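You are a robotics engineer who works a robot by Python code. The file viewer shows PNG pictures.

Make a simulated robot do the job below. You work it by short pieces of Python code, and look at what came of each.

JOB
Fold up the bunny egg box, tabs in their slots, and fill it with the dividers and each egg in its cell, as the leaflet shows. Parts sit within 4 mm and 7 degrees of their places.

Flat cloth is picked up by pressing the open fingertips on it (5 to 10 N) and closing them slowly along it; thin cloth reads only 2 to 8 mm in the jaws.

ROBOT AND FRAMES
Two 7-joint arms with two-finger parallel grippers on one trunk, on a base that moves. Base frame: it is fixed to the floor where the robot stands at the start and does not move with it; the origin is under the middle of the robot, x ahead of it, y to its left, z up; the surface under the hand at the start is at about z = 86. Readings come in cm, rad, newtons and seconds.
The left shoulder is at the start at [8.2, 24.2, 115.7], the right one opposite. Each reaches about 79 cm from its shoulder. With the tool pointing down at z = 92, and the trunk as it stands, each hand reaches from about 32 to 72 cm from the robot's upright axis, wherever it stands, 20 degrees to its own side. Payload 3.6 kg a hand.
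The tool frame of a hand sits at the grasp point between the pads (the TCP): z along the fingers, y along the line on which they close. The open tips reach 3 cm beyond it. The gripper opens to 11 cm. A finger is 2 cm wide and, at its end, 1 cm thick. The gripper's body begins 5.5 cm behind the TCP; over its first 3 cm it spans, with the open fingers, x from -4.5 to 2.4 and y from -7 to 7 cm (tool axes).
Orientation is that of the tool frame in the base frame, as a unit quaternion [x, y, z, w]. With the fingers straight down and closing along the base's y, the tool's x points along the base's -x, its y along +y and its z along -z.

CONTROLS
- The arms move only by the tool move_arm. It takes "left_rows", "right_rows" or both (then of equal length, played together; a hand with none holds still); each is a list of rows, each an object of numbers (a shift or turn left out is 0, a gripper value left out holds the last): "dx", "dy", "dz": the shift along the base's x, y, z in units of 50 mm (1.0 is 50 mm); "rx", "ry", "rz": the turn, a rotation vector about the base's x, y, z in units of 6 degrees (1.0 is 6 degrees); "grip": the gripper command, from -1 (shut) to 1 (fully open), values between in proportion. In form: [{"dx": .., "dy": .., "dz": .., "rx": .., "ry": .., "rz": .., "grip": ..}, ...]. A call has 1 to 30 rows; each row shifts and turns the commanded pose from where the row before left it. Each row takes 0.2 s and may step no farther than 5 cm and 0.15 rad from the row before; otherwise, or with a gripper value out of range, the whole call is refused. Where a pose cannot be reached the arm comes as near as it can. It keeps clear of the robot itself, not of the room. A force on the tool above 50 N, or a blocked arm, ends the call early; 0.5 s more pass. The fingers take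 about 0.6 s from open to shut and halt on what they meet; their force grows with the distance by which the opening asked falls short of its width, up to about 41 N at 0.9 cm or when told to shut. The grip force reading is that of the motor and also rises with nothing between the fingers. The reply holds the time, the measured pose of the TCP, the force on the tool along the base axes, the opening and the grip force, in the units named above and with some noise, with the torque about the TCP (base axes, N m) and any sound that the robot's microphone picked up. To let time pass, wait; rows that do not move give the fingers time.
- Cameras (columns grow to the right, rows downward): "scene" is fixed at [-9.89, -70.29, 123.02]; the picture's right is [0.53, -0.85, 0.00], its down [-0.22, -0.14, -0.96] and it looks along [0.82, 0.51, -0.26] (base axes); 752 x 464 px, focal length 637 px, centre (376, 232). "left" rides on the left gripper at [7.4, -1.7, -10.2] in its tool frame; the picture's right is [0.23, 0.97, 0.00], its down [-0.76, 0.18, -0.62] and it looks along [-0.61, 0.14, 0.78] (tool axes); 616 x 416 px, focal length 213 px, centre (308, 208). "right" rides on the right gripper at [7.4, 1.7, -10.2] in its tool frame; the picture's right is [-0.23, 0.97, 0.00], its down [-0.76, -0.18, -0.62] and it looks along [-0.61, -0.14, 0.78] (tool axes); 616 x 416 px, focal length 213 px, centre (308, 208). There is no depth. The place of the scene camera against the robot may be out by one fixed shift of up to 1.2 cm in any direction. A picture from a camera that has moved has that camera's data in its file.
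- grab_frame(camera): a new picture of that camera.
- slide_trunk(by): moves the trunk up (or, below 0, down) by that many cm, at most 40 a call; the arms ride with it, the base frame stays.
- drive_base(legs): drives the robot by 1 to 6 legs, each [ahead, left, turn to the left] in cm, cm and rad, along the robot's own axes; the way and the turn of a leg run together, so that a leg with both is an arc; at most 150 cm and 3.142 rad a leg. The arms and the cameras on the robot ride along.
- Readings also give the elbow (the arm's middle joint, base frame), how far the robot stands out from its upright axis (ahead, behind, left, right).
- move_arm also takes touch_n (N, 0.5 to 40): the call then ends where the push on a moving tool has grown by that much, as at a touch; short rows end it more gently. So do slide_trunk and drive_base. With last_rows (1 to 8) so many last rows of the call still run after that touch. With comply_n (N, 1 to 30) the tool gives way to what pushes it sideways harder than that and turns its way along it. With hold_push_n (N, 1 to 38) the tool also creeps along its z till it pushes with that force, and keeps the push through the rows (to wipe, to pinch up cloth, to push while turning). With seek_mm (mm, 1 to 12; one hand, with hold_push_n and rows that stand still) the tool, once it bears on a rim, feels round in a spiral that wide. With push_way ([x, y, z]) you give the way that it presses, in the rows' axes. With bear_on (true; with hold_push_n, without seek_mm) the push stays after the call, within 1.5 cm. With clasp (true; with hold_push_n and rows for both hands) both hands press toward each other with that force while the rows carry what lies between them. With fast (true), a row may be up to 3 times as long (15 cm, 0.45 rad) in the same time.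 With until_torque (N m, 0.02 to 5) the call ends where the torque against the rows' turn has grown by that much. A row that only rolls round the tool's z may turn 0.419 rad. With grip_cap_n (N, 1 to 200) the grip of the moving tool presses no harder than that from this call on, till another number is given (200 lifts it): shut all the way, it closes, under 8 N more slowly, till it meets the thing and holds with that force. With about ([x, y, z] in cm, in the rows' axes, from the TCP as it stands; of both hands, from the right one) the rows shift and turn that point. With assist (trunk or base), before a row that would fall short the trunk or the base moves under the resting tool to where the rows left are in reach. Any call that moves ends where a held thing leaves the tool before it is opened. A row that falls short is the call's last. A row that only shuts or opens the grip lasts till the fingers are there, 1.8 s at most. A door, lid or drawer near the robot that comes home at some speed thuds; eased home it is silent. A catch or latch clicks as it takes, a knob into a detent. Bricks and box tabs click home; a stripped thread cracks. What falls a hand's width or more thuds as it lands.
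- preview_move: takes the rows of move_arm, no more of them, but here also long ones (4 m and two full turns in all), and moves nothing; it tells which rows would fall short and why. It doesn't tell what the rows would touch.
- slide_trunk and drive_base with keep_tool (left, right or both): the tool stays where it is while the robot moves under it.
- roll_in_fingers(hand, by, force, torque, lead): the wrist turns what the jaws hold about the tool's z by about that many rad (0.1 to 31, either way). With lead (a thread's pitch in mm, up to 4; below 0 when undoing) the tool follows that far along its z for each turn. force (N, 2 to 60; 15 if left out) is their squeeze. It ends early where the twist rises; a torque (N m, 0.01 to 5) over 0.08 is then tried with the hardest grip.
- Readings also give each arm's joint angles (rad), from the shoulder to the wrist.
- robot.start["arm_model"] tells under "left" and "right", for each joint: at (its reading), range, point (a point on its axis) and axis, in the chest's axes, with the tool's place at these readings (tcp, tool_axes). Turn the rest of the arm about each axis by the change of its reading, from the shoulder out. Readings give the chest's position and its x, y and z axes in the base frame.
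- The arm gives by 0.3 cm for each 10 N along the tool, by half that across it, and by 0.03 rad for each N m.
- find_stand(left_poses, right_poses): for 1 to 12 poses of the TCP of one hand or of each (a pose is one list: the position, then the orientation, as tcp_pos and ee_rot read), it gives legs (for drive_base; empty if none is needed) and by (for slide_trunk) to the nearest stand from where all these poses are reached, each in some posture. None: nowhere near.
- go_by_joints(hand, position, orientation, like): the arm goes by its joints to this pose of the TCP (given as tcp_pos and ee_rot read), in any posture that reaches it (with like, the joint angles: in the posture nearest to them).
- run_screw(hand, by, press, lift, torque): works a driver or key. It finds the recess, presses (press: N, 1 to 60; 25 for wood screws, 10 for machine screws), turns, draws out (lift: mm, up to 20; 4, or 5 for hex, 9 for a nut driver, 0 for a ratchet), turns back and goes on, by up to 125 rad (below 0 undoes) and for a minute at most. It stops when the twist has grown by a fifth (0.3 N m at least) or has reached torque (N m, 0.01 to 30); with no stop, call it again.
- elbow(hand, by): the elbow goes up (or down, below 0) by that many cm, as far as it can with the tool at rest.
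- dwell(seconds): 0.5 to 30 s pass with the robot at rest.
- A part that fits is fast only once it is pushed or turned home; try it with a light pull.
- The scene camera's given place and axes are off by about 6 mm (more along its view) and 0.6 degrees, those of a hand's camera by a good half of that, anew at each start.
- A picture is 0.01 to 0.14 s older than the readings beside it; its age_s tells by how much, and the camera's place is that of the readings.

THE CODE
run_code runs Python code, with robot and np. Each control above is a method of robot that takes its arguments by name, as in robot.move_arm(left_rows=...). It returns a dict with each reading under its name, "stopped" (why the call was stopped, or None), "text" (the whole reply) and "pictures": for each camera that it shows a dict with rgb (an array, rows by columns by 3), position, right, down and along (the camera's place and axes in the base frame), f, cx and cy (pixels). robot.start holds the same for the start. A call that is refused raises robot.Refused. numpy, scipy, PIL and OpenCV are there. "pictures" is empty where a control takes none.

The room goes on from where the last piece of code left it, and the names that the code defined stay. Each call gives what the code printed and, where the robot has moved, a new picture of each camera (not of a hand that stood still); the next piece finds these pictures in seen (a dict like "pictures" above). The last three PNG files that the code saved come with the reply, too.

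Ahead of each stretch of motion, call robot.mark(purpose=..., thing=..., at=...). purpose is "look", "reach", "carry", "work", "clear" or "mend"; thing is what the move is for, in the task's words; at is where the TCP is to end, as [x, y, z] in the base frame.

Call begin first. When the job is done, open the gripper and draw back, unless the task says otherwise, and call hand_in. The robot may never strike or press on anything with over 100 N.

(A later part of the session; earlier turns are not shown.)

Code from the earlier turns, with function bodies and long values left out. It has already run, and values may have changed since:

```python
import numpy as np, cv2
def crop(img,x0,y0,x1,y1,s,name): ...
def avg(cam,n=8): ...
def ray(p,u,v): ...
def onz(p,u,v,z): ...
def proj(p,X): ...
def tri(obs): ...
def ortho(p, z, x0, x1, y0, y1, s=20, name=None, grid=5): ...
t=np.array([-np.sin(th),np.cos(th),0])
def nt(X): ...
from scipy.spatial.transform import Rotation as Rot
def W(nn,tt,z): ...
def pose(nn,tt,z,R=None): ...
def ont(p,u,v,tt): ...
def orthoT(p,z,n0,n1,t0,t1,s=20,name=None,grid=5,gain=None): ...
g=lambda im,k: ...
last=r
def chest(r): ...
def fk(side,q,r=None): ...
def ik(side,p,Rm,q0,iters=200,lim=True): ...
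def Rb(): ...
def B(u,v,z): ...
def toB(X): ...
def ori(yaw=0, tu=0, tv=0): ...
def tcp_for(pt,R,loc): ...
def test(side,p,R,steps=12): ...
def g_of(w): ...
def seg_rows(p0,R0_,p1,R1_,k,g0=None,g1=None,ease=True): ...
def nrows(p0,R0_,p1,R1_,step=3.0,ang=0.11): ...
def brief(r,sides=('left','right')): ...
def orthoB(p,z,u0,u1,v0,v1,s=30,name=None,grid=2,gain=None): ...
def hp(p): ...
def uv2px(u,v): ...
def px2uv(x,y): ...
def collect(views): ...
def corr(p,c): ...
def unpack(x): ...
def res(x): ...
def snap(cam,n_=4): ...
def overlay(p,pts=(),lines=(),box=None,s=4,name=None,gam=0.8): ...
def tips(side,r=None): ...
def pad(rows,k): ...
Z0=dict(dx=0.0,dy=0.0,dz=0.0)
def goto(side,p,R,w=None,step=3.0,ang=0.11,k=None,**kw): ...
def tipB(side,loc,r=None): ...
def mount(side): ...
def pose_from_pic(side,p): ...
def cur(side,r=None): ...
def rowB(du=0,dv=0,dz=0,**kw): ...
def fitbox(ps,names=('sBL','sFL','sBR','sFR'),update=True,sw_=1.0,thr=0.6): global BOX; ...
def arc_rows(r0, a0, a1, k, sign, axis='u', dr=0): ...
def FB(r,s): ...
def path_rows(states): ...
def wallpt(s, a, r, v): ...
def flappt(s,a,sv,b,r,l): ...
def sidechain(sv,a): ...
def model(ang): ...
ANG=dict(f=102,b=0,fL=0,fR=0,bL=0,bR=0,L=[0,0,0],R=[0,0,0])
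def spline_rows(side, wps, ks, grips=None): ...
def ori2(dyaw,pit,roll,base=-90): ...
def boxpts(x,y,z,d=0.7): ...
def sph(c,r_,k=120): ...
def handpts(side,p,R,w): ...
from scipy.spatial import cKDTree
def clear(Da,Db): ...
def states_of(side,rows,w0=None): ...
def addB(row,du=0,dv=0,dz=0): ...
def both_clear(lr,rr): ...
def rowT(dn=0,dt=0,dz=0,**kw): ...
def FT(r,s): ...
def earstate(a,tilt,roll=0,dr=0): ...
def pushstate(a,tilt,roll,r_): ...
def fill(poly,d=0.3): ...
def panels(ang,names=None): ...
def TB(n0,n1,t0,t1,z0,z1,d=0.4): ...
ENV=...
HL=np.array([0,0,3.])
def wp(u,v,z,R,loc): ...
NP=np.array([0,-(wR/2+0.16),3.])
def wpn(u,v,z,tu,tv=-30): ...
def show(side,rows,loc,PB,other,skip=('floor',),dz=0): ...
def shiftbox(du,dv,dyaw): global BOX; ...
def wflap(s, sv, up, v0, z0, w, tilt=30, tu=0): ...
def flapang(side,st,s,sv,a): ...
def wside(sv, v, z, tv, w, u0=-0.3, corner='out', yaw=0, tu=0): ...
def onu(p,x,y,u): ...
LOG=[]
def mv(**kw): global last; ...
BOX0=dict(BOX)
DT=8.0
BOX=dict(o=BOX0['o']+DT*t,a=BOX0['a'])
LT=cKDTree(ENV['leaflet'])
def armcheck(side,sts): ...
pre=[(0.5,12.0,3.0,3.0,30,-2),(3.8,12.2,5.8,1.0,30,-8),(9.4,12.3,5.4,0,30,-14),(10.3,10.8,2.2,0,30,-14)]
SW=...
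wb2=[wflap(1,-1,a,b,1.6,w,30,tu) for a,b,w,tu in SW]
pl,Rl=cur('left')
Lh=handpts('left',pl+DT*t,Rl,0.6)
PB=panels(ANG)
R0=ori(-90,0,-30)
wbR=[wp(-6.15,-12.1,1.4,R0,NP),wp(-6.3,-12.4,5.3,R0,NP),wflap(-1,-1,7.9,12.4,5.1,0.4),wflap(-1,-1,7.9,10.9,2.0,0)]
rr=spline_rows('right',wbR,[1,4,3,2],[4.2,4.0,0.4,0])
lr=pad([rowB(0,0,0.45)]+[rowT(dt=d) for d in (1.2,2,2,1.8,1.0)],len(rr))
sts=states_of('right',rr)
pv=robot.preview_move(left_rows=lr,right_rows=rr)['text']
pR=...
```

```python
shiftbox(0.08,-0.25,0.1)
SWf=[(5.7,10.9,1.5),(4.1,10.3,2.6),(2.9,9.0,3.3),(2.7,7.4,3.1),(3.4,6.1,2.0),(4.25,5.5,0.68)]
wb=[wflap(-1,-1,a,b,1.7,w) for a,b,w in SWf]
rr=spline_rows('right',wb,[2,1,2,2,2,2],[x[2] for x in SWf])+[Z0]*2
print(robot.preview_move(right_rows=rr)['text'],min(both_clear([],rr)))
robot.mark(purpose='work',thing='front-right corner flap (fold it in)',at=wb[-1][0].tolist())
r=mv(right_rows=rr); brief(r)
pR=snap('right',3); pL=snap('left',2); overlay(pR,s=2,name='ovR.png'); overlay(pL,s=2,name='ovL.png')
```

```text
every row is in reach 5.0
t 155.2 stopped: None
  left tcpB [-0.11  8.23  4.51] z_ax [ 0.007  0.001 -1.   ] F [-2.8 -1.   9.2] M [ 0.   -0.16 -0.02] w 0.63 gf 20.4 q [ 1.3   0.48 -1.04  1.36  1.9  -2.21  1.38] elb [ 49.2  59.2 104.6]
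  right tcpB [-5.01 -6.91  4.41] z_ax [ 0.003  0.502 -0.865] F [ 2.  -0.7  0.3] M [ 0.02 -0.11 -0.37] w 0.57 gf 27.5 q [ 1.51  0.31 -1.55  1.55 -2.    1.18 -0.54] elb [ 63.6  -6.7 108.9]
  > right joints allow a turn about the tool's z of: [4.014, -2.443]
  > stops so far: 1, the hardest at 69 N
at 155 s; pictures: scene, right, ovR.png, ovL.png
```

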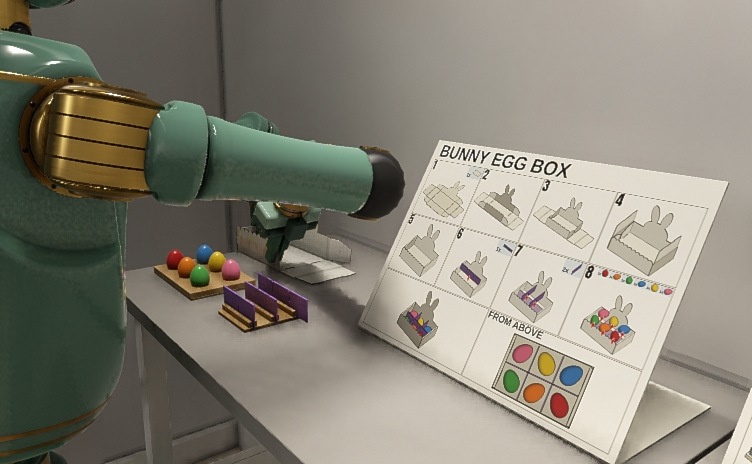

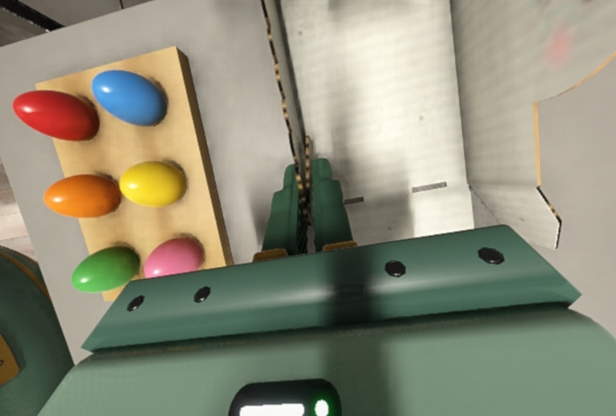

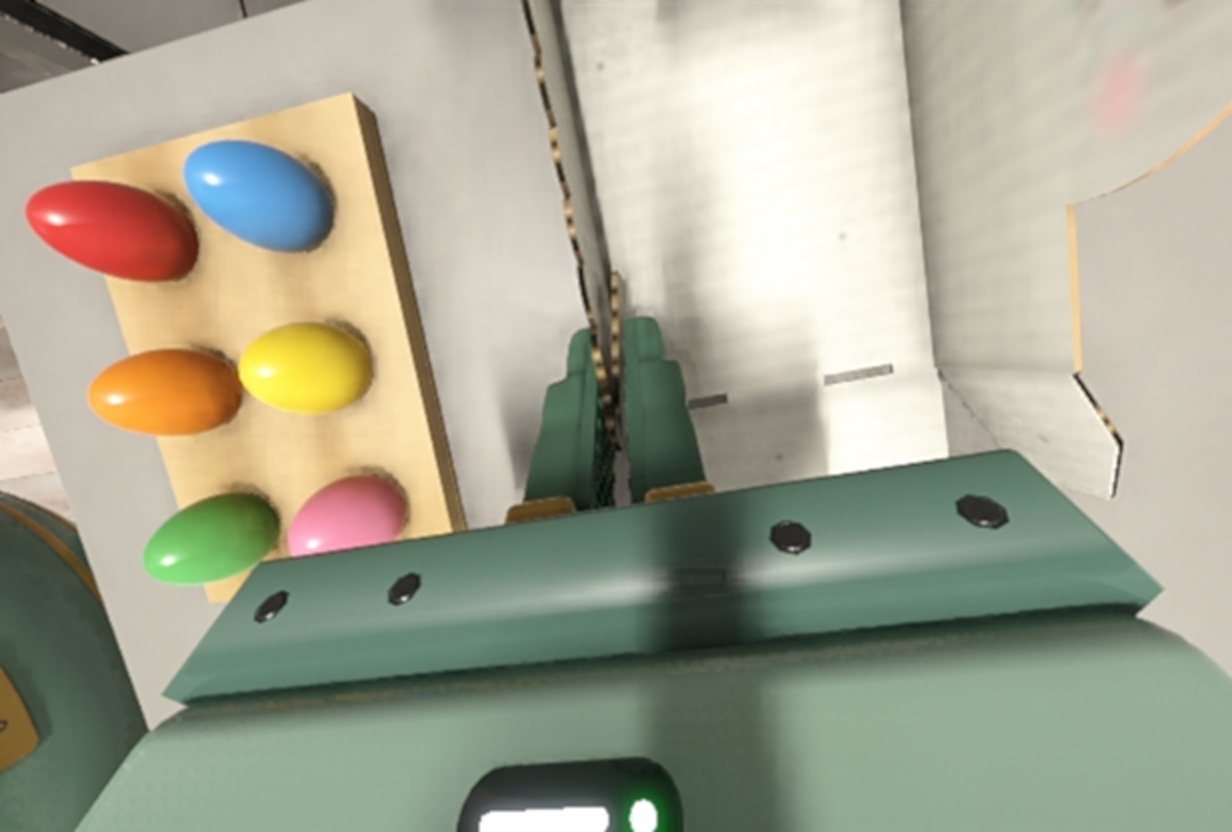

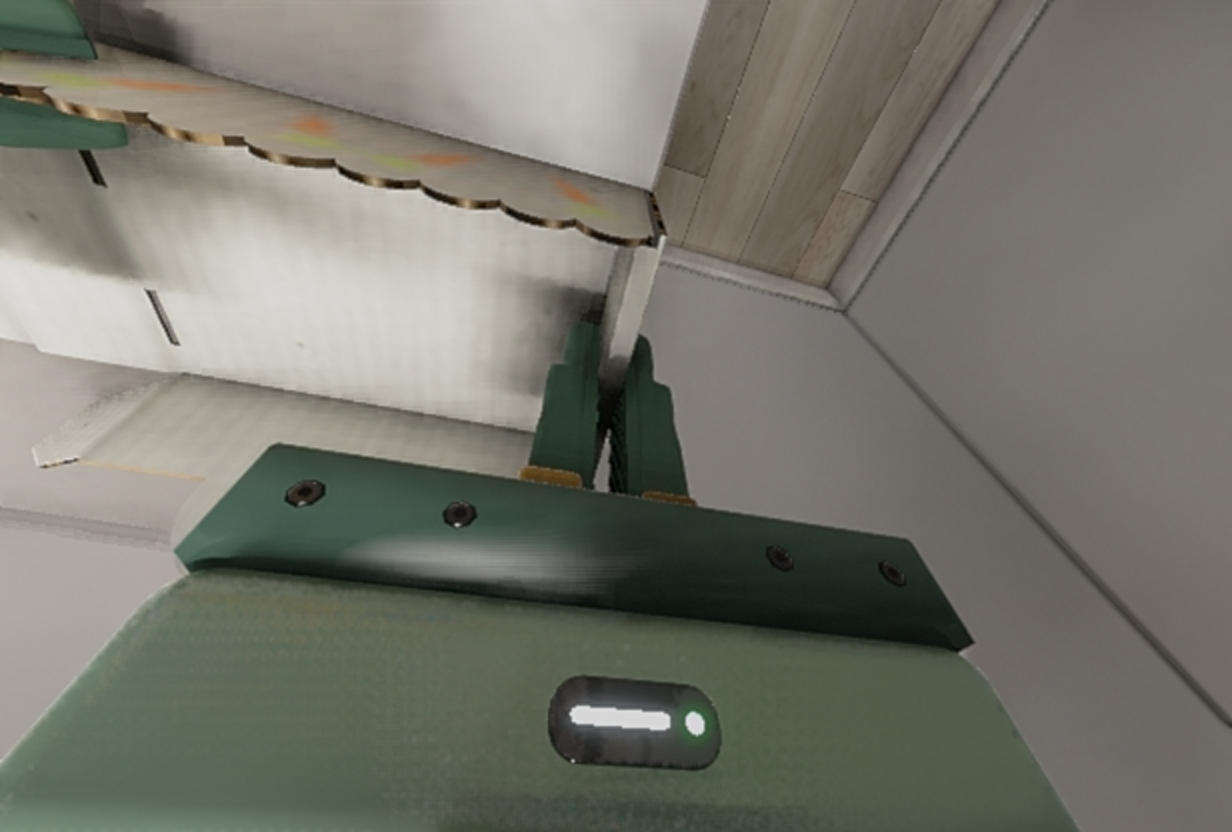

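```python
ret=[(3.4,6.3,2.1,2.0),(2.7,8.1,3.3,3.2),(1.4,10.0,5.2,2.8)]
pre=[(4.5,11.6,5.9,0.8,30,-8),(9.4,12.3,5.5,0,30,-14),(10.3,10.8,2.2,0,30,-14)]
wb=[wflap(-1,-1,*x) for x in ret]+[wflap(1,-1,*x) for x in pre]
rr=spline_rows('right',wb,[2,2,1,2,2,2],[2.0,3.2,2.8,0.8,0,0])
PB=panels(dict(ANG,fR=92)); sts=states_of('right',rr)
for st,ac in zip(sts,armcheck('right',sts)):
    H=handpts('right',*st); print(np.round(toB(st[0]),1),round(st[2],1),clear(H,{k:PB[k] for k in('bR','back','earR')}),clear(H,{'fR':PB['fR']})[0],ac[:2])
pv=robot.preview_move(right_rows=rr)['text']; print(pv)
if pv.startswith('every'):
    robot.mark(purpose='reach',thing='back-right corner flap',at=wb[-1][0].tolist())
    r=mv(right_rows=rr); brief(r)
    pR=snap('right',3); pL=snap('left',2); ANG.update(fR=88,f=87)
    overlay(pR,lines=[l for i,l in enumerate(model(ANG)) if i not in (7,12)],s=2,name='ovR.png'); overlay(pL,lines=[l for i,l in enumerate(model(ANG)) if i not in (7,12)],s=2,name='ovL.png')
```

```text
[-5.  -7.4  4.6] 1.3 (6.1, 'body', 'back') 0.1 (11.4, 0.0)
[-5.1 -7.8  4.7] 2.0 (6.4, 'body', 'back') 0.0 (11.3, 0.0)
[-5.  -8.7  5.3] 2.6 (7.2, 'body', 'back') 0.1 (11.3, 0.0)
[-5.  -9.6  5.9] 3.2 (7.3, 'fingers', 'back') 0.1 (11.2, 0.0)
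[ -3.5 -11.5   7.8] 2.8 (6.7, 'fingers', 'bR') 1.5 (10.9, 0.0)
[  0.8 -12.3   8.2] 1.8 (3.5, 'fingers', 'back') 2.8 (9.7, 0.0)
[  5.1 -13.2   8.6] 0.8 (2.4, 'fingers', 'bR') 6.1 (8.6, 0.0)
[  7.2 -13.5   8.4] 0.4 (2.0, 'fingers', 'bR') 8.1 (8.2, 0.0)
[  9.3 -13.8   8.2] 0.0 (2.2, 'fingers', 'bR') 10.4 (7.7, 0.0)
[  9.8 -13.1   6.5] 0.0 (1.0, 'fingers', 'bR') 9.0 (7.7, 0.0)
[ 10.2 -12.3   4.9] 0.0 (1.0, 'fingers', 'bR') 7.5 (7.8, 0.0)
every row is in reach
t 157.8 stopped: None
  left tcpB [-0.11  8.22  4.51] z_ax [ 0.007  0.001 -1.   ] F [-0.1 -1.6  5.4] M [-0.03 -0.21 -0.05] w 0.62 gf 20.3 q [ 1.31  0.48 -1.04  1.36  1.9  -2.21  1.38] elb [ 49.2  59.2 104.6]
  right tcpB [ 10.04 -12.34   4.71] z_ax [ 0.235  0.485 -0.843] F [0.3 0.4 0. ] M [ 0.03 -0.01  0.01] w 0.0 gf 28.8 q [ 1.54  0.28 -1.51  1.11 -1.94  1.09 -0.89] elb [ 63.6  -6.  109.6]
  > right joints allow a turn about the tool's z of: [4.189, -2.094]
  > stops so far: 1, the hardest at 69 N
at 158 s; pictures: scene, right, ovR.png, ovL.png
```

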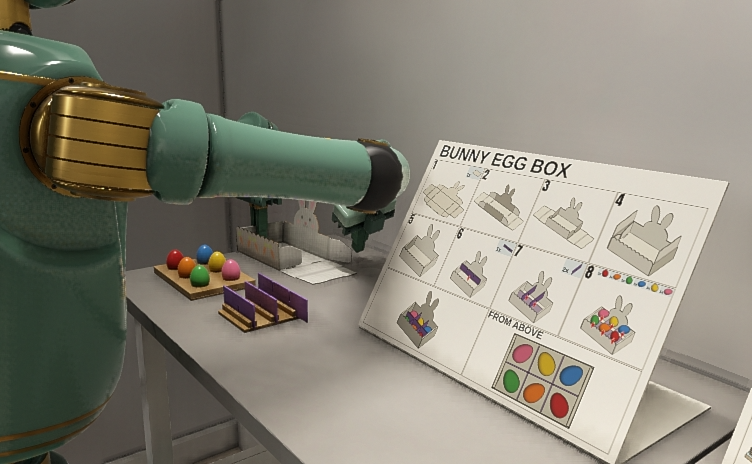

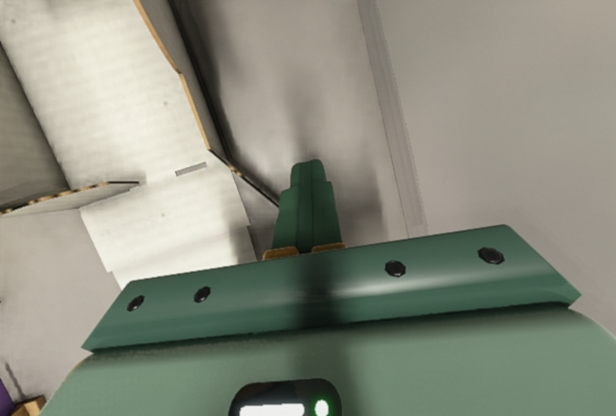

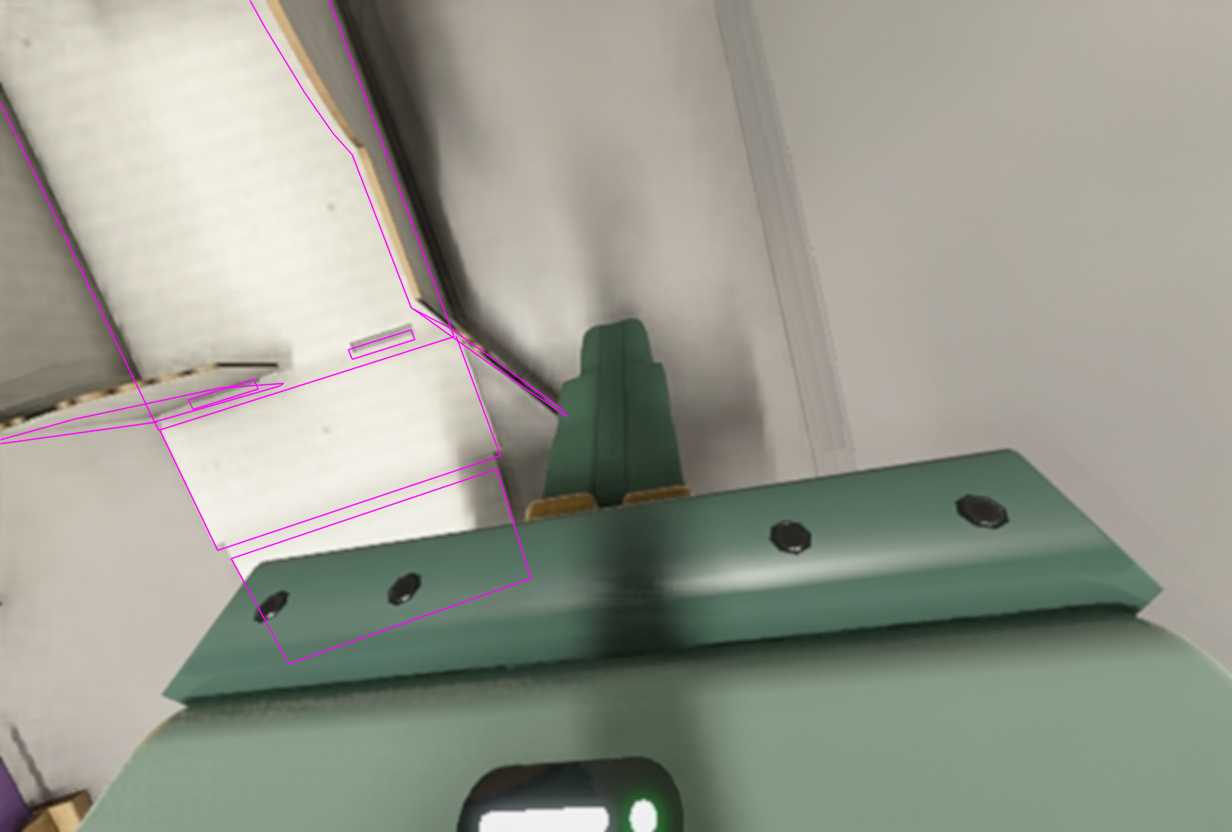

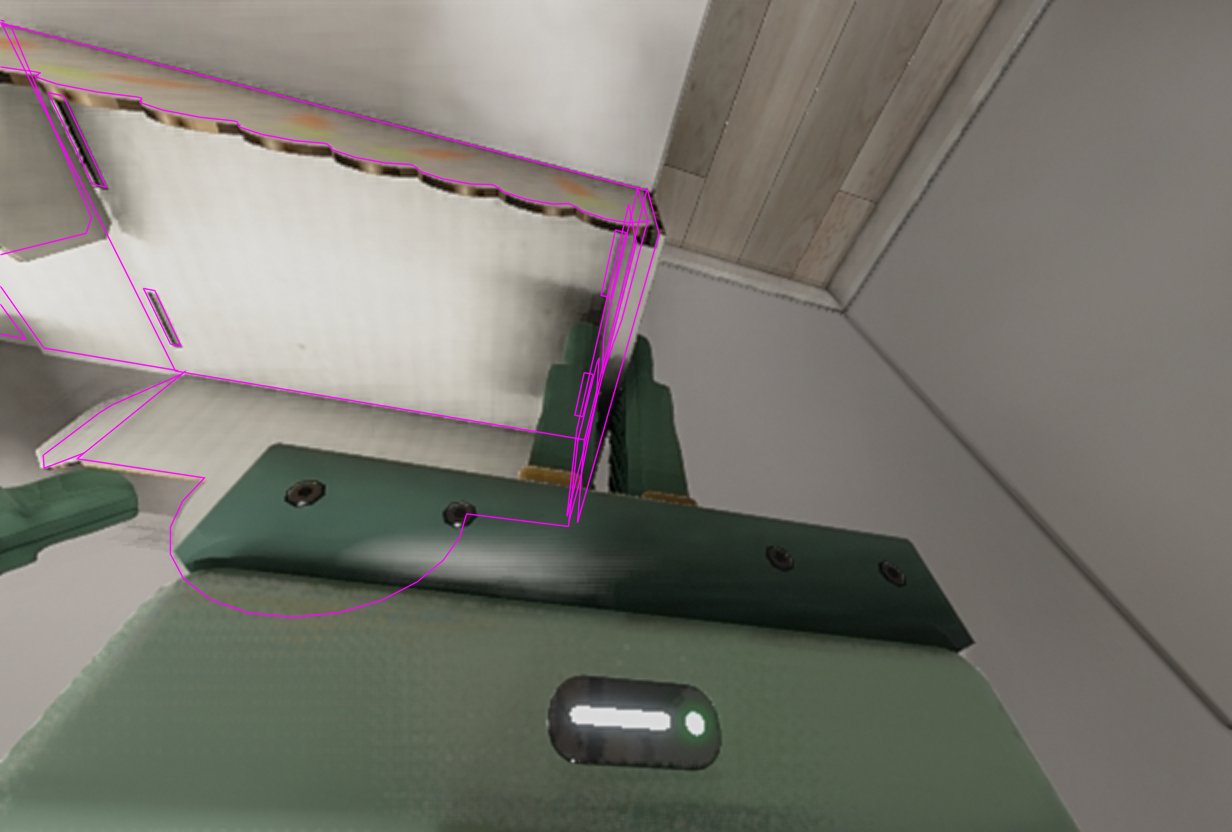

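```python
shiftbox(0.03,0.15,0)
SW=[(7.7,10.7,0.5,-12),(5.6,10.9,1.5,-8),(4.0,10.3,2.6,-4),(2.8,9.0,3.3,-1),(2.6,7.4,3.1,0),(3.3,6.1,2.0,0),(4.25,5.5,0.72,0)]
wb=[wflap(1,-1,a,b,1.7,w,30,tu) for a,b,w,tu in SW]
rr=spline_rows('right',wb,[2,1,1,2,2,2,2],[x[2] for x in SW])+[Z0]*2
robot.mark(purpose='work',thing='back-right corner flap (fold it in)',at=wb[-1][0].tolist())
r=mv(right_rows=rr); brief(r)
pR=snap('right',3); overlay(pR,lines=[l for i,l in enumerate(model(dict(ANG,bR=170,b=89,fR=92))) if i not in (7,12)],s=2,name='ovR.png')
ret=[(3.4,6.3,2.1,2.0),(2.7,8.1,3.3,3.2)]
wb=[wflap(1,-1,*x) for x in ret]+[wp(4.0,-10.8,5.6,ori(-78,0,-31),HL),wp(1.5,-17.3,6.4,ori(-35,0,-34),HL),wside(-1,19.8,4.6,36,1.5,yaw=-8),wside(-1,18.6,2.0,36,1.2)]
rr=spline_rows('right',wb,[2,2,2,6,4,2],[2.0,3.2,3.0,1.5,1.5,1.2])
PB=panels(dict(ANG,bR=92,fR=92)); sts=states_of('right',rr)
for st,ac in zip(sts,armcheck('right',sts)):
    H=handpts('right',*st); print(np.round(toB(st[0]),1),round(st[2],1),clear(H,{k:PB[k] for k in('back','earR','fR','front')}),clear(H,ENV),'zmin',round(min(v[:,2].min() for v in H.values())-86,1),ac)
print(robot.preview_move(right_rows=rr)['text'])
```

```text
t 161.6 stopped: None
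  left tcpB [-0.05  8.03  4.43] z_ax [ 0.005  0.004 -1.   ] F [0.3 0.2 7.4] M [ 0.   -0.07  0.04] w 0.62 gf 19.9 q [ 1.31  0.48 -1.04  1.36  1.9  -2.21  1.38] elb [ 49.2  59.2 104.6]
  right tcpB [ 5.43 -7.02  4.34] z_ax [ 0.     0.5   -0.866] F [-0.2  0.6 -0.5] M [ 0.03 -0.01  0.04] w 0.75 gf 0.4 q [ 1.54  0.12 -1.5   0.96 -1.78  1.26 -1.05] elb [ 63.4  -0.9 109.8]
  > right joints allow a turn about the tool's z of: [4.189, -1.92]
  > stops so far: 1, the hardest at 69 N
[ 5.2 -7.4  4.5] 1.4 (0.4, 'fingers', 'back') (12.2, 'body', 'tray') zmin 1.4 (10.8, 0.0, array([ 1.54,  0.13, -1.5 ,  0.97, -1.78,  1.26, -1.05]))
[ 5.1 -7.8  4.7] 2.0 (0.5, 'fingers', 'back') (12.2, 'body', 'tray') zmin 1.6 (10.6, 0.0, array([ 1.55,  0.15, -1.51,  1.  , -1.78,  1.26, -1.04]))
[ 5.  -8.7  5.3] 2.6 (0.8, 'fingers', 'back') (12.6, 'body', 'tray') zmin 2.2 (10.0, 0.0, array([ 1.56,  0.19, -1.5 ,  1.04, -1.78,  1.27, -1.03]))
[ 5.  -9.6  5.9] 3.2 (1.0, 'fingers', 'back') (13.0, 'body', 'tray') zmin 2.8 (9.6, 0.0, array([ 1.56,  0.22, -1.5 ,  1.08, -1.78,  1.28, -1.02]))
[  4.5 -11.    7. ] 3.1 (0.5, 'fingers', 'back') (13.2, 'body', 'long') zmin 3.8 (8.9, 0.0, array([ 1.58,  0.28, -1.5 ,  1.17, -1.77,  1.28, -1.1 ]))
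[  4.  -12.3   8.2] 3.0 (2.1, 'fingers', 'back') (12.1, 'wrist', 'leaflet') zmin 4.8 (8.5, 0.0, array([ 1.59,  0.34, -1.5 ,  1.25, -1.77,  1.29, -1.18]))
[  3.6 -13.5   8.3] 2.8 (2.9, 'fingers', 'back') (10.8, 'wrist', 'leaflet') zmin 4.8 (8.0, 0.0, array([ 1.59,  0.39, -1.5 ,  1.31, -1.76,  1.27, -1.29]))
[  3.2 -14.6   8.4] 2.5 (3.9, 'fingers', 'back') (9.6, 'wrist', 'leaflet') zmin 4.8 (7.5, 0.0, array([ 1.59,  0.43, -1.5 ,  1.36, -1.76,  1.26, -1.41]))
[  2.8 -15.7   8.5] 2.2 (5.0, 'fingers', 'back') (8.3, 'wrist', 'leaflet') zmin 4.9 (7.1, 0.0, array([ 1.59,  0.48, -1.5 ,  1.41, -1.75,  1.25, -1.53]))
[  2.3 -16.8   8.6] 2.0 (6.2, 'fingers', 'back') (7.0, 'wrist', 'leaflet') zmin 4.9 (6.8, 0.0, array([ 1.59,  0.52, -1.5 ,  1.45, -1.74,  1.24, -1.65]))
[  1.9 -17.9   8.8] 1.7 (7.5, 'fingers', 'back') (5.8, 'wrist', 'leaflet') zmin 5.1 (6.4, 0.0, array([ 1.58,  0.56, -1.5 ,  1.49, -1.73,  1.23, -1.78]))
[  1.5 -19.    8.9] 1.5 (8.8, 'fingers', 'back') (4.7, 'wrist', 'leaflet') zmin 5.2 (6.0, 0.0, array([ 1.58,  0.6 , -1.49,  1.53, -1.72,  1.23, -1.91]))
[  1.  -20.    8.1] 1.5 (9.4, 'fingers', 'fR') (3.5, 'wrist', 'leaflet') zmin 4.5 (5.5, 0.0, array([ 1.56,  0.64, -1.5 ,  1.57, -1.71,  1.2 , -2.03]))
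[  0.5 -21.    7.4] 1.5 (10.0, 'fingers', 'fR') (2.3, 'wrist', 'leaflet') zmin 3.7 (5.0, 0.0, array([ 1.54,  0.68, -1.5 ,  1.6 , -1.71,  1.18, -2.15]))
[ -0.  -22.1   6.7] 1.5 (10.8, 'fingers', 'fR') (1.3, 'wrist', 'leaflet') zmin 3.0 (4.4, 0.0, array([ 1.52,  0.71, -1.5 ,  1.63, -1.7 ,  1.15, -2.27]))
[ -0.6 -23.1   5.9] 1.5 (11.7, 'fingers', 'fR') (0.4, 'wrist', 'leaflet') zmin 2.3 (3.8, 0.0, array([ 1.5 ,  0.75, -1.5 ,  1.66, -1.69,  1.13, -2.4 ]))
[ -0.4 -22.4   4.7] 1.3 (11.1, 'fingers', 'fR') (0.7, 'wrist', 'leaflet') zmin 1.1 (3.7, 0.0, array([ 1.49,  0.73, -1.51,  1.63, -1.69,  1.11, -2.47]))
[ -0.3 -21.8   3.4] 1.2 (10.6, 'fingers', 'fR') (1.1, 'wrist', 'leaflet') zmin -0.1 (3.5, 0.0, array([ 1.47,  0.7 , -1.52,  1.6 , -1.7 ,  1.08, -2.54]))
every row is in reach
at 162 s; pictures: scene, right, ovR.png
```

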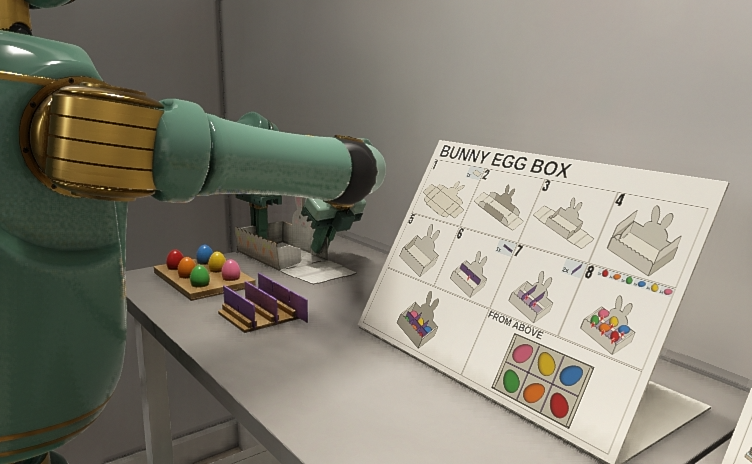

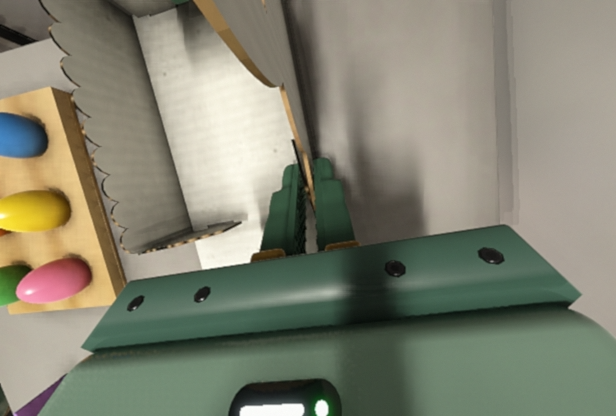

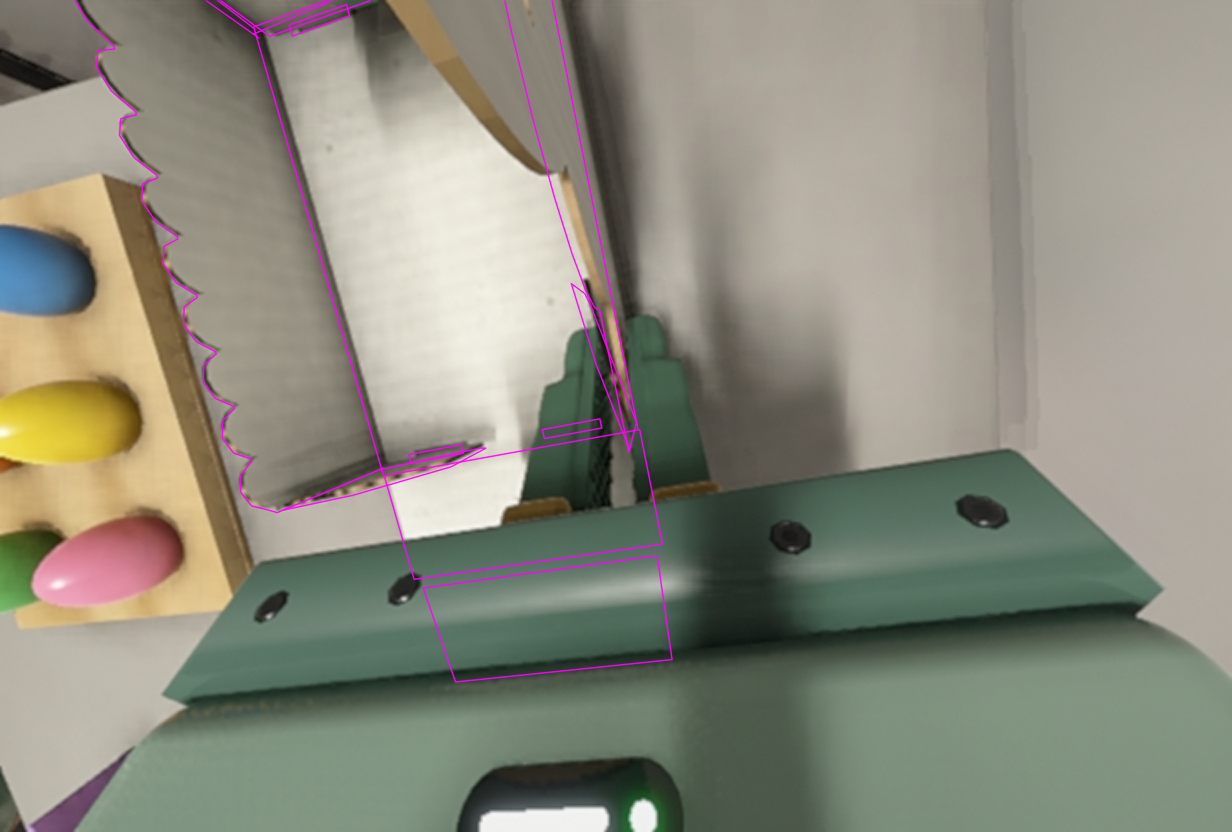

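```python
wb=[wflap(1,-1,*x) for x in ret]+[wp(4.0,-10.8,5.8,ori(-78,-1,-29),HL),wp(1.5,-18.2,5.2,ori(-33,-7,-25),HL),wside(-1,19.5,3.4,23,0.4,yaw=-4,tu=-10),wside(-1,18.7,2.6,23,0.4,tu=-10)]
rr=spline_rows('right',wb,[2,2,2,6,4,2],[2.0,3.2,3.0,0.6,0.4,0.4])
sts=states_of('right',rr)
ext=[wside(-1,16.6,3.5,25,1,tu=-8),wside(-1,13.75,6.0,30,2.4,tu=-5),wside(-1,10.1,7.6,35,3.2,tu=-2),wside(-1,7.8,7.6,35,3.7),wside(-1,5.3,5.4,26,3.6,corner='pad'),wside(-1,5.55,3.4,14,2.95,corner='pad'),wside(-1,7.8,1.7,0,0.6,corner='pad')]
sts2=sts+[(p,R,w) for (p,R),w in zip(ext,[1,2.4,3.2,3.7,3.6,2.95,0.6])]
Lh=handpts('left',*cur('left'),0.6)
for st,ac in zip(sts2,armcheck('right',sts2)):
    H=handpts('right',*st); print(np.round(toB(st[0]),1),round(st[2],1),clear(H,{k:PB[k] for k in('back','earR','fR','front')}),clear(H,ENV),clear(H,Lh)[0],'zmin',round(min(v[:,2].min() for v in H.values())-86,1),ac)
print(robot.preview_move(right_rows=path_rows([cur('right')]+[s[:2] for s in sts2]))['text'])
```

```text
[ 5.2 -7.4  4.5] 1.4 (0.4, 'fingers', 'back') (12.2, 'body', 'tray') 5.8 zmin 1.4 (10.8, 0.0, array([ 1.54,  0.13, -1.5 ,  0.97, -1.78,  1.26, -1.05]))
[ 5.1 -7.8  4.7] 2.0 (0.5, 'fingers', 'back') (12.2, 'body', 'tray') 6.1 zmin 1.6 (10.6, 0.0, array([ 1.55,  0.15, -1.51,  1.  , -1.78,  1.26, -1.04]))
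[ 5.  -8.7  5.3] 2.6 (0.8, 'fingers', 'back') (12.6, 'body', 'tray') 7.1 zmin 2.2 (10.0, 0.0, array([ 1.56,  0.19, -1.5 ,  1.04, -1.78,  1.27, -1.03]))
[ 5.  -9.6  5.9] 3.2 (1.0, 'fingers', 'back') (13.0, 'body', 'tray') 8.1 zmin 2.8 (9.6, 0.0, array([ 1.56,  0.22, -1.5 ,  1.08, -1.78,  1.28, -1.02]))
[  4.5 -10.9   7.2] 3.1 (0.6, 'fingers', 'back') (13.3, 'body', 'long') 9.4 zmin 3.9 (9.2, 0.0, array([ 1.59,  0.28, -1.51,  1.17, -1.79,  1.29, -1.08]))
[  3.9 -12.3   8.4] 3.0 (2.2, 'fingers', 'back') (12.8, 'wrist', 'leaflet') 11.0 zmin 5.0 (9.0, 0.0, array([ 1.62,  0.33, -1.52,  1.26, -1.79,  1.3 , -1.15]))
[  3.5 -13.5   8.3] 2.6 (2.9, 'fingers', 'back') (11.8, 'wrist', 'leaflet') 11.8 zmin 4.8 (8.8, 0.0, array([ 1.63,  0.37, -1.54,  1.32, -1.81,  1.29, -1.24]))
[  3.  -14.7   8.2] 2.2 (4.0, 'fingers', 'back') (10.9, 'wrist', 'leaflet') 12.7 zmin 4.6 (8.7, 0.0, array([ 1.64,  0.42, -1.56,  1.39, -1.83,  1.28, -1.34]))
[  2.5 -15.9   8.2] 1.8 (5.2, 'fingers', 'back') (9.9, 'wrist', 'leaflet') 13.7 zmin 4.5 (8.6, 0.0, array([ 1.65,  0.46, -1.57,  1.45, -1.85,  1.26, -1.43]))
[  2.1 -17.1   8.1] 1.4 (6.6, 'fingers', 'back') (9.1, 'wrist', 'leaflet') 14.7 zmin 4.5 (8.6, 0.0, array([ 1.66,  0.5 , -1.59,  1.51, -1.86,  1.25, -1.52]))
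[  1.6 -18.3   8. ] 1.0 (8.0, 'fingers', 'back') (8.1, 'wrist', 'leaflet') 15.4 zmin 4.4 (8.6, 0.0, array([ 1.67,  0.54, -1.61,  1.57, -1.88,  1.23, -1.62]))
[  1.1 -19.5   7.9] 0.6 (9.2, 'fingers', 'fR') (7.3, 'wrist', 'leaflet') 16.3 zmin 4.5 (8.6, 0.0, array([ 1.68,  0.59, -1.63,  1.63, -1.91,  1.21, -1.71]))
[  0.6 -20.1   7.3] 0.6 (9.6, 'fingers', 'fR') (7.0, 'wrist', 'leaflet') 16.6 zmin 3.9 (8.7, 0.0, array([ 1.68,  0.61, -1.66,  1.67, -1.93,  1.19, -1.8 ]))
[  0.1 -20.7   6.7] 0.5 (10.1, 'fingers', 'fR') (6.7, 'wrist', 'leaflet') 17.1 zmin 3.4 (8.8, 0.0, array([ 1.69,  0.63, -1.68,  1.71, -1.95,  1.17, -1.89]))
[ -0.4 -21.3   6.2] 0.4 (10.7, 'fingers', 'fR') (6.4, 'wrist', 'leaflet') 17.6 zmin 2.8 (8.9, 0.0, array([ 1.69,  0.65, -1.71,  1.74, -1.98,  1.15, -1.98]))
[ -0.9 -21.9   5.6] 0.4 (11.4, 'fingers', 'fR') (6.1, 'body', 'leaflet') 18.3 zmin 2.2 (9.0, 0.0, array([ 1.7 ,  0.67, -1.73,  1.78, -2.  ,  1.12, -2.07]))
[ -0.9 -21.5   5.2] 0.4 (11.0, 'fingers', 'fR') (6.5, 'wrist', 'leaflet') 18.0 zmin 1.8 (9.0, 0.0, array([ 1.69,  0.66, -1.74,  1.77, -2.01,  1.11, -2.1 ]))
[ -0.8 -21.1   4.8] 0.4 (10.6, 'fingers', 'fR') (6.7, 'wrist', 'leaflet') 17.7 zmin 1.4 (9.0, 0.0, array([ 1.69,  0.64, -1.75,  1.76, -2.01,  1.11, -2.12]))
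[ -0.7 -19.4   5.5] 1 (8.5, 'fingers', 'fR') (7.6, 'wrist', 'leaflet') 16.2 zmin 2.0 (9.1, 0.0, array([ 1.68,  0.6 , -1.72,  1.71, -1.95,  1.1 , -2.16]))
[ -0.6 -17.3   7.4] 2.4 (6.0, 'fingers', 'fR') (8.0, 'wrist', 'leaflet') 14.9 zmin 3.6 (9.0, 0.0, array([ 1.67,  0.58, -1.65,  1.66, -1.83,  1.09, -2.24]))
[ -0.4 -14.1   8.5] 3.2 (4.0, 'fingers', 'fR') (9.5, 'wrist', 'leaflet') 11.3 zmin 4.4 (9.0, 0.0, array([ 1.63,  0.51, -1.59,  1.58, -1.73,  1.07, -2.31]))
[ -0.3 -12.    8.3] 3.7 (3.0, 'fingers', 'fR') (11.4, 'wrist', 'leaflet') 9.1 zmin 4.1 (9.3, 0.0, array([ 1.63,  0.44, -1.59,  1.5 , -1.7 ,  1.1 , -2.35]))
[-0.3 -8.4  7.2] 3.6 (0.8, 'fingers', 'fR') (11.3, 'fingers', 'tray') 5.5 zmin 3.2 (12.1, 0.0, array([ 1.69,  0.25, -1.67,  1.34, -1.75,  1.2 , -2.31]))
[-0.3 -7.9  5.9] 3.0 (0.7, 'fingers', 'fR') (11.2, 'fingers', 'tray') 3.4 zmin 2.4 (14.7, 0.0, array([ 1.76,  0.11, -1.78,  1.2 , -1.77,  1.36, -2.34]))
[-0.3 -8.3  4.7] 0.6 (0.2, 'fingers', 'fR') (10.6, 'cam', 'eggs') 2.3 zmin 1.7 (18.1, 0.0, array([ 1.8 , -0.07, -1.92,  1.01, -1.79,  1.56, -2.44]))
every row is in reach
at 162 s; pictures: scene
```

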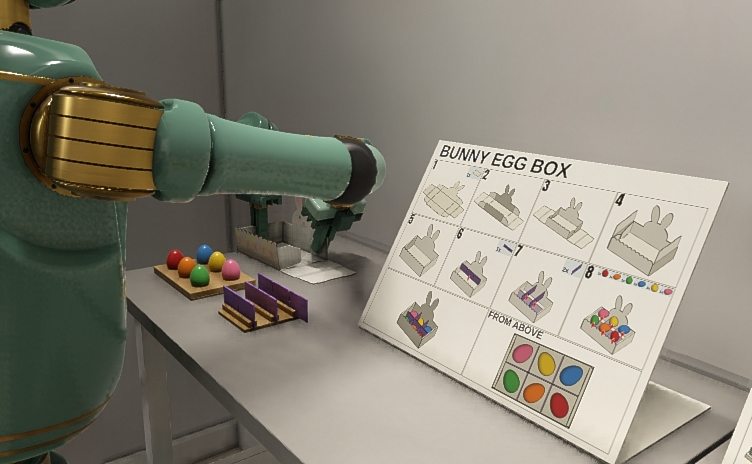

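```python
PIV=B(0,8.55,0); UA=Rb().apply([1,0,0]); PL0,RL0=cur('left')
def rollpose(deg):
    Q=Rot.from_rotvec(-np.radians(deg)*UA); return (PIV+Q.apply(PL0-PIV),Q*RL0)
def rollpts(X,deg): return PIV+Rot.from_rotvec(-np.radians(deg)*UA).apply(np.array(X)-PIV)
roll=path_rows([rollpose(d) for d in (0,1.5,4.5,8,10.8,12)])
lr=[dict(Z0) for _ in range(len(rr)-6)]+[rowB(0,0,0.28)]+roll
print(len(lr),len(rr),both_clear(lr,rr))
pv=robot.preview_move(left_rows=lr,right_rows=rr)['text']; print(pv)
if pv.startswith('every'):
    robot.mark(purpose='reach',thing='right side of the egg box (under its edge; the left hand tilts the box)',at=wb[-1][0].tolist())
    r=mv(left_rows=lr,right_rows=rr); brief(r)
    pR=snap('right',3); pS=snap('scene',4); ANG.update(fR=92,bR=90,b=86)
    M=[rollpts(l,12) for i,l in enumerate(model(ANG))]
    overlay(pR,lines=M,s=2,name='ovR.png'); overlay(pS,lines=M,box=(210,190,400,310),s=7,name='zS.png')
```

```text
18 18 [5.8, 6.1, 7.1, 8.1, 9.4, 11.0, 11.8, 12.7, 13.7, 14.7, 15.4, 16.3, 16.6, 17.4, 18.6, 19.9, 20.0, 19.9]
every row is in reach
t 166.5 stopped: None
  left tcpB [-0.18  8.83  4.38] z_ax [ 0.001 -0.206 -0.978] F [-0.3  0.6  1.5] M [ 0.05 -0.03  0.04] w 0.62 gf 19.8 q [ 1.24  0.54 -0.92  1.34  1.96 -2.1   1.23] elb [ 47.9  60.6 103.7]
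  right tcpB [ -0.84 -21.     4.88] z_ax [ 0.175  0.387 -0.905] F [ 0.4  0.9 -0.5] M [ 0.05  0.01 -0.01] w 0.45 gf 0.0 q [ 1.7   0.65 -1.75  1.78 -2.02  1.1  -2.11] elb [ 61.6 -16.8 114. ]
  > left joints allow a turn about the tool's z of: [4.538, -1.92]
  > right joints allow a turn about the tool's z of: [5.76, -0.873]
  > stops so far: 1, the hardest at 69 N
at 167 s; pictures: scene, right, left, ovR.png, zS.png
```

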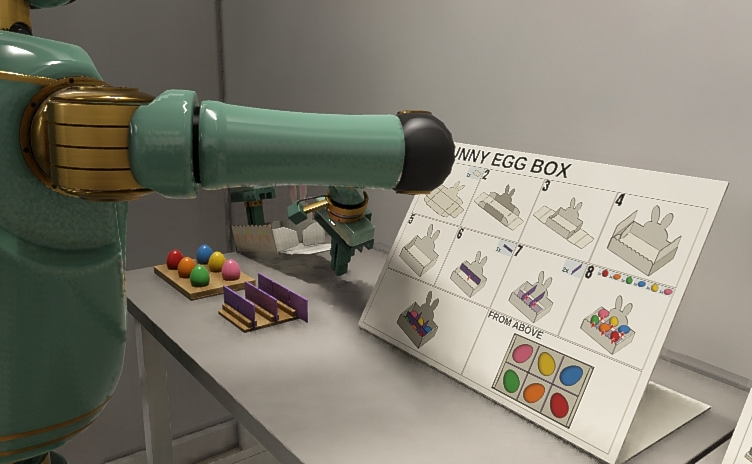

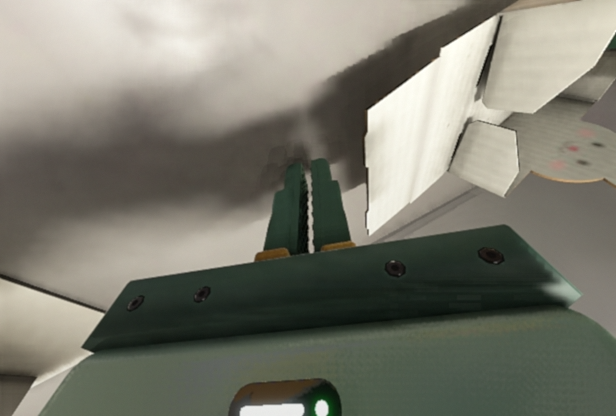

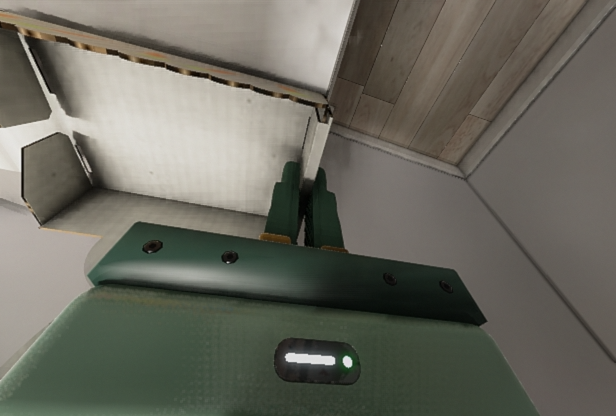

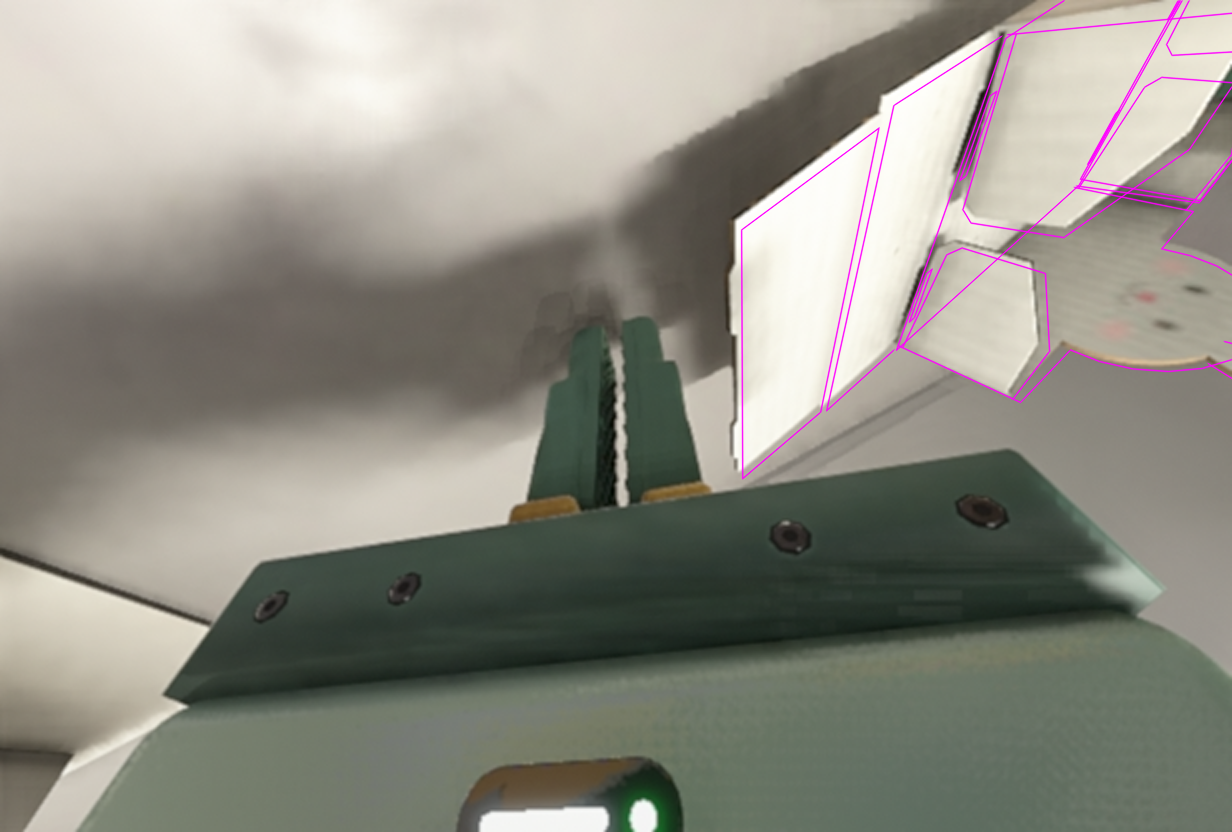

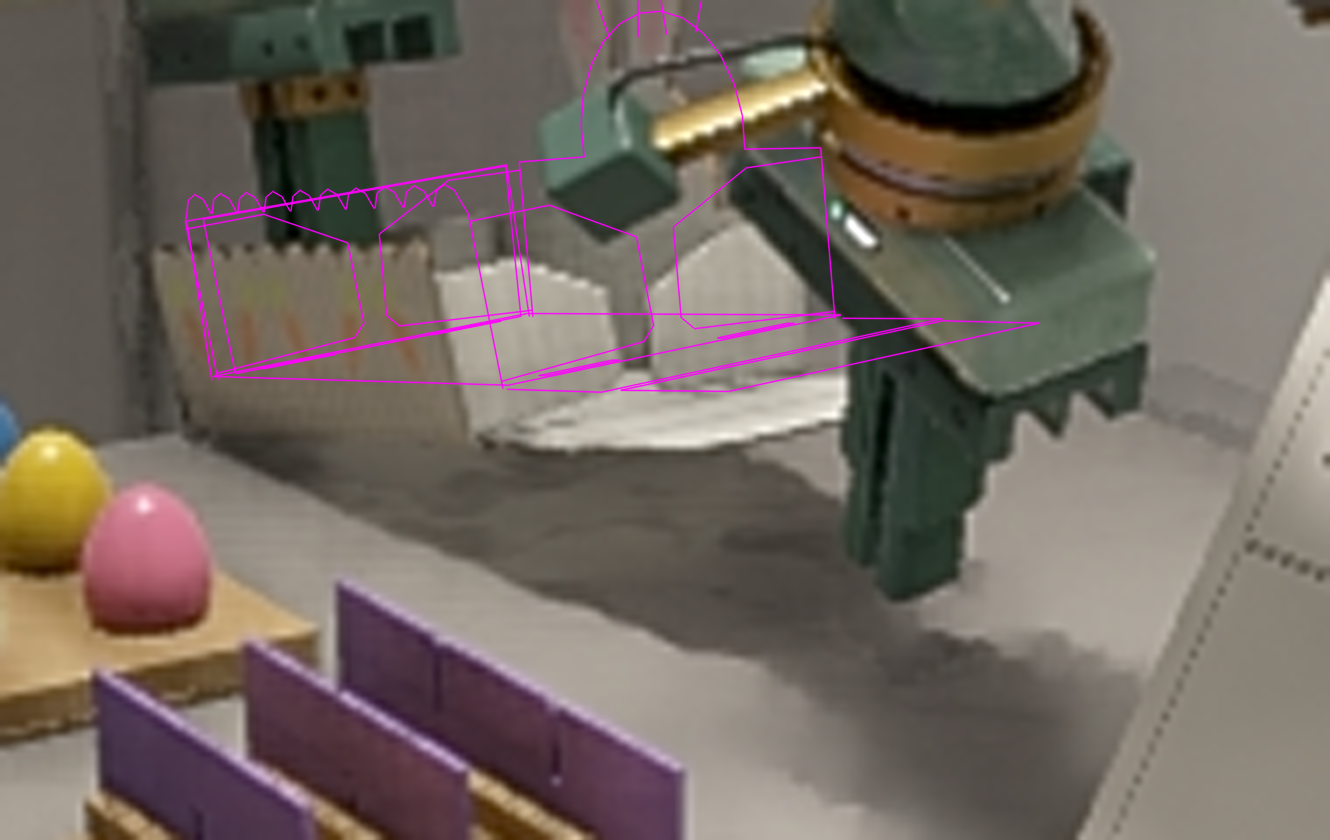

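```python
RA=[(16.85,3.95,24,0.6,-10),(15.6,3.95,28,1.5,-7),(13.75,5.9,31,2.4,-5),(12.0,7.05,33,2.8,-3),(10.1,7.6,35,3.2,-1),(7.8,7.65,35,3.7,0)]
wb=[wside(-1,v_,z_,tv_,w_,tu=tu_) for v_,z_,tv_,w_,tu_ in RA]
rr=spline_rows('right',wb,[3,4,2,1,1,2],[x[3] for x in RA])
lr=pad([dict(Z0) for _ in range(3)]+path_rows([rollpose(d) for d in (12,10,6,2,0)])+[rowB(0,0,-0.25)],len(rr))
print(both_clear(lr,rr))
pv=robot.preview_move(left_rows=lr,right_rows=rr)['text']; print(pv)
if pv.startswith('every'):
    robot.mark(purpose='work',thing='right side of the egg box (fold it up)',at=wb[-1][0].tolist())
    r=mv(left_rows=lr,right_rows=rr); brief(r)
    pR=snap('right',3); pL=snap('left',3); ANG.update(R=[88,10,10])
    overlay(pR,lines=model(ANG),s=2,name='ovR.png'); overlay(pR,box=(180,0,520,260),s=4,name='zR.png'); overlay(pL,lines=model(ANG),box=(0,0,360,260),s=4,name='ovL.png')
```

```text
[19.3, 18.8, 18.3, 18.0, 17.2, 16.3, 15.9, 15.4, 14.9, 13.1, 11.2, 10.0, 8.9]
every row is in reach
t 169.8 stopped: None
  left tcpB [-0.22  8.02  4.44] z_ax [ 0.004  0.003 -1.   ] F [1.  1.8 5.9] M [ 0.09 -0.07 -0.02] w 0.62 gf 19.3 q [ 1.31  0.49 -1.06  1.37  1.91 -2.2   1.39] elb [ 49.4  59.3 105. ]
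  right tcpB [ -0.21 -12.1    8.4 ] z_ax [-0.003  0.57  -0.822] F [-0.2 -0.6  0.6] M [-0.   -0.02  0.03] w 3.65 gf 0.1 q [ 1.63  0.45 -1.59  1.51 -1.7   1.1  -2.34] elb [ 63.4 -10.9 112.2]
  > left joints allow a turn about the tool's z of: [4.538, -1.745]
  > right joints allow a turn about the tool's z of: [5.76, -0.524]
  > heard: click, click
  > stops so far: 1, the hardest at 69 N
at 170 s; pictures: scene, right, left, ovR.png, zR.png, ovL.png
```

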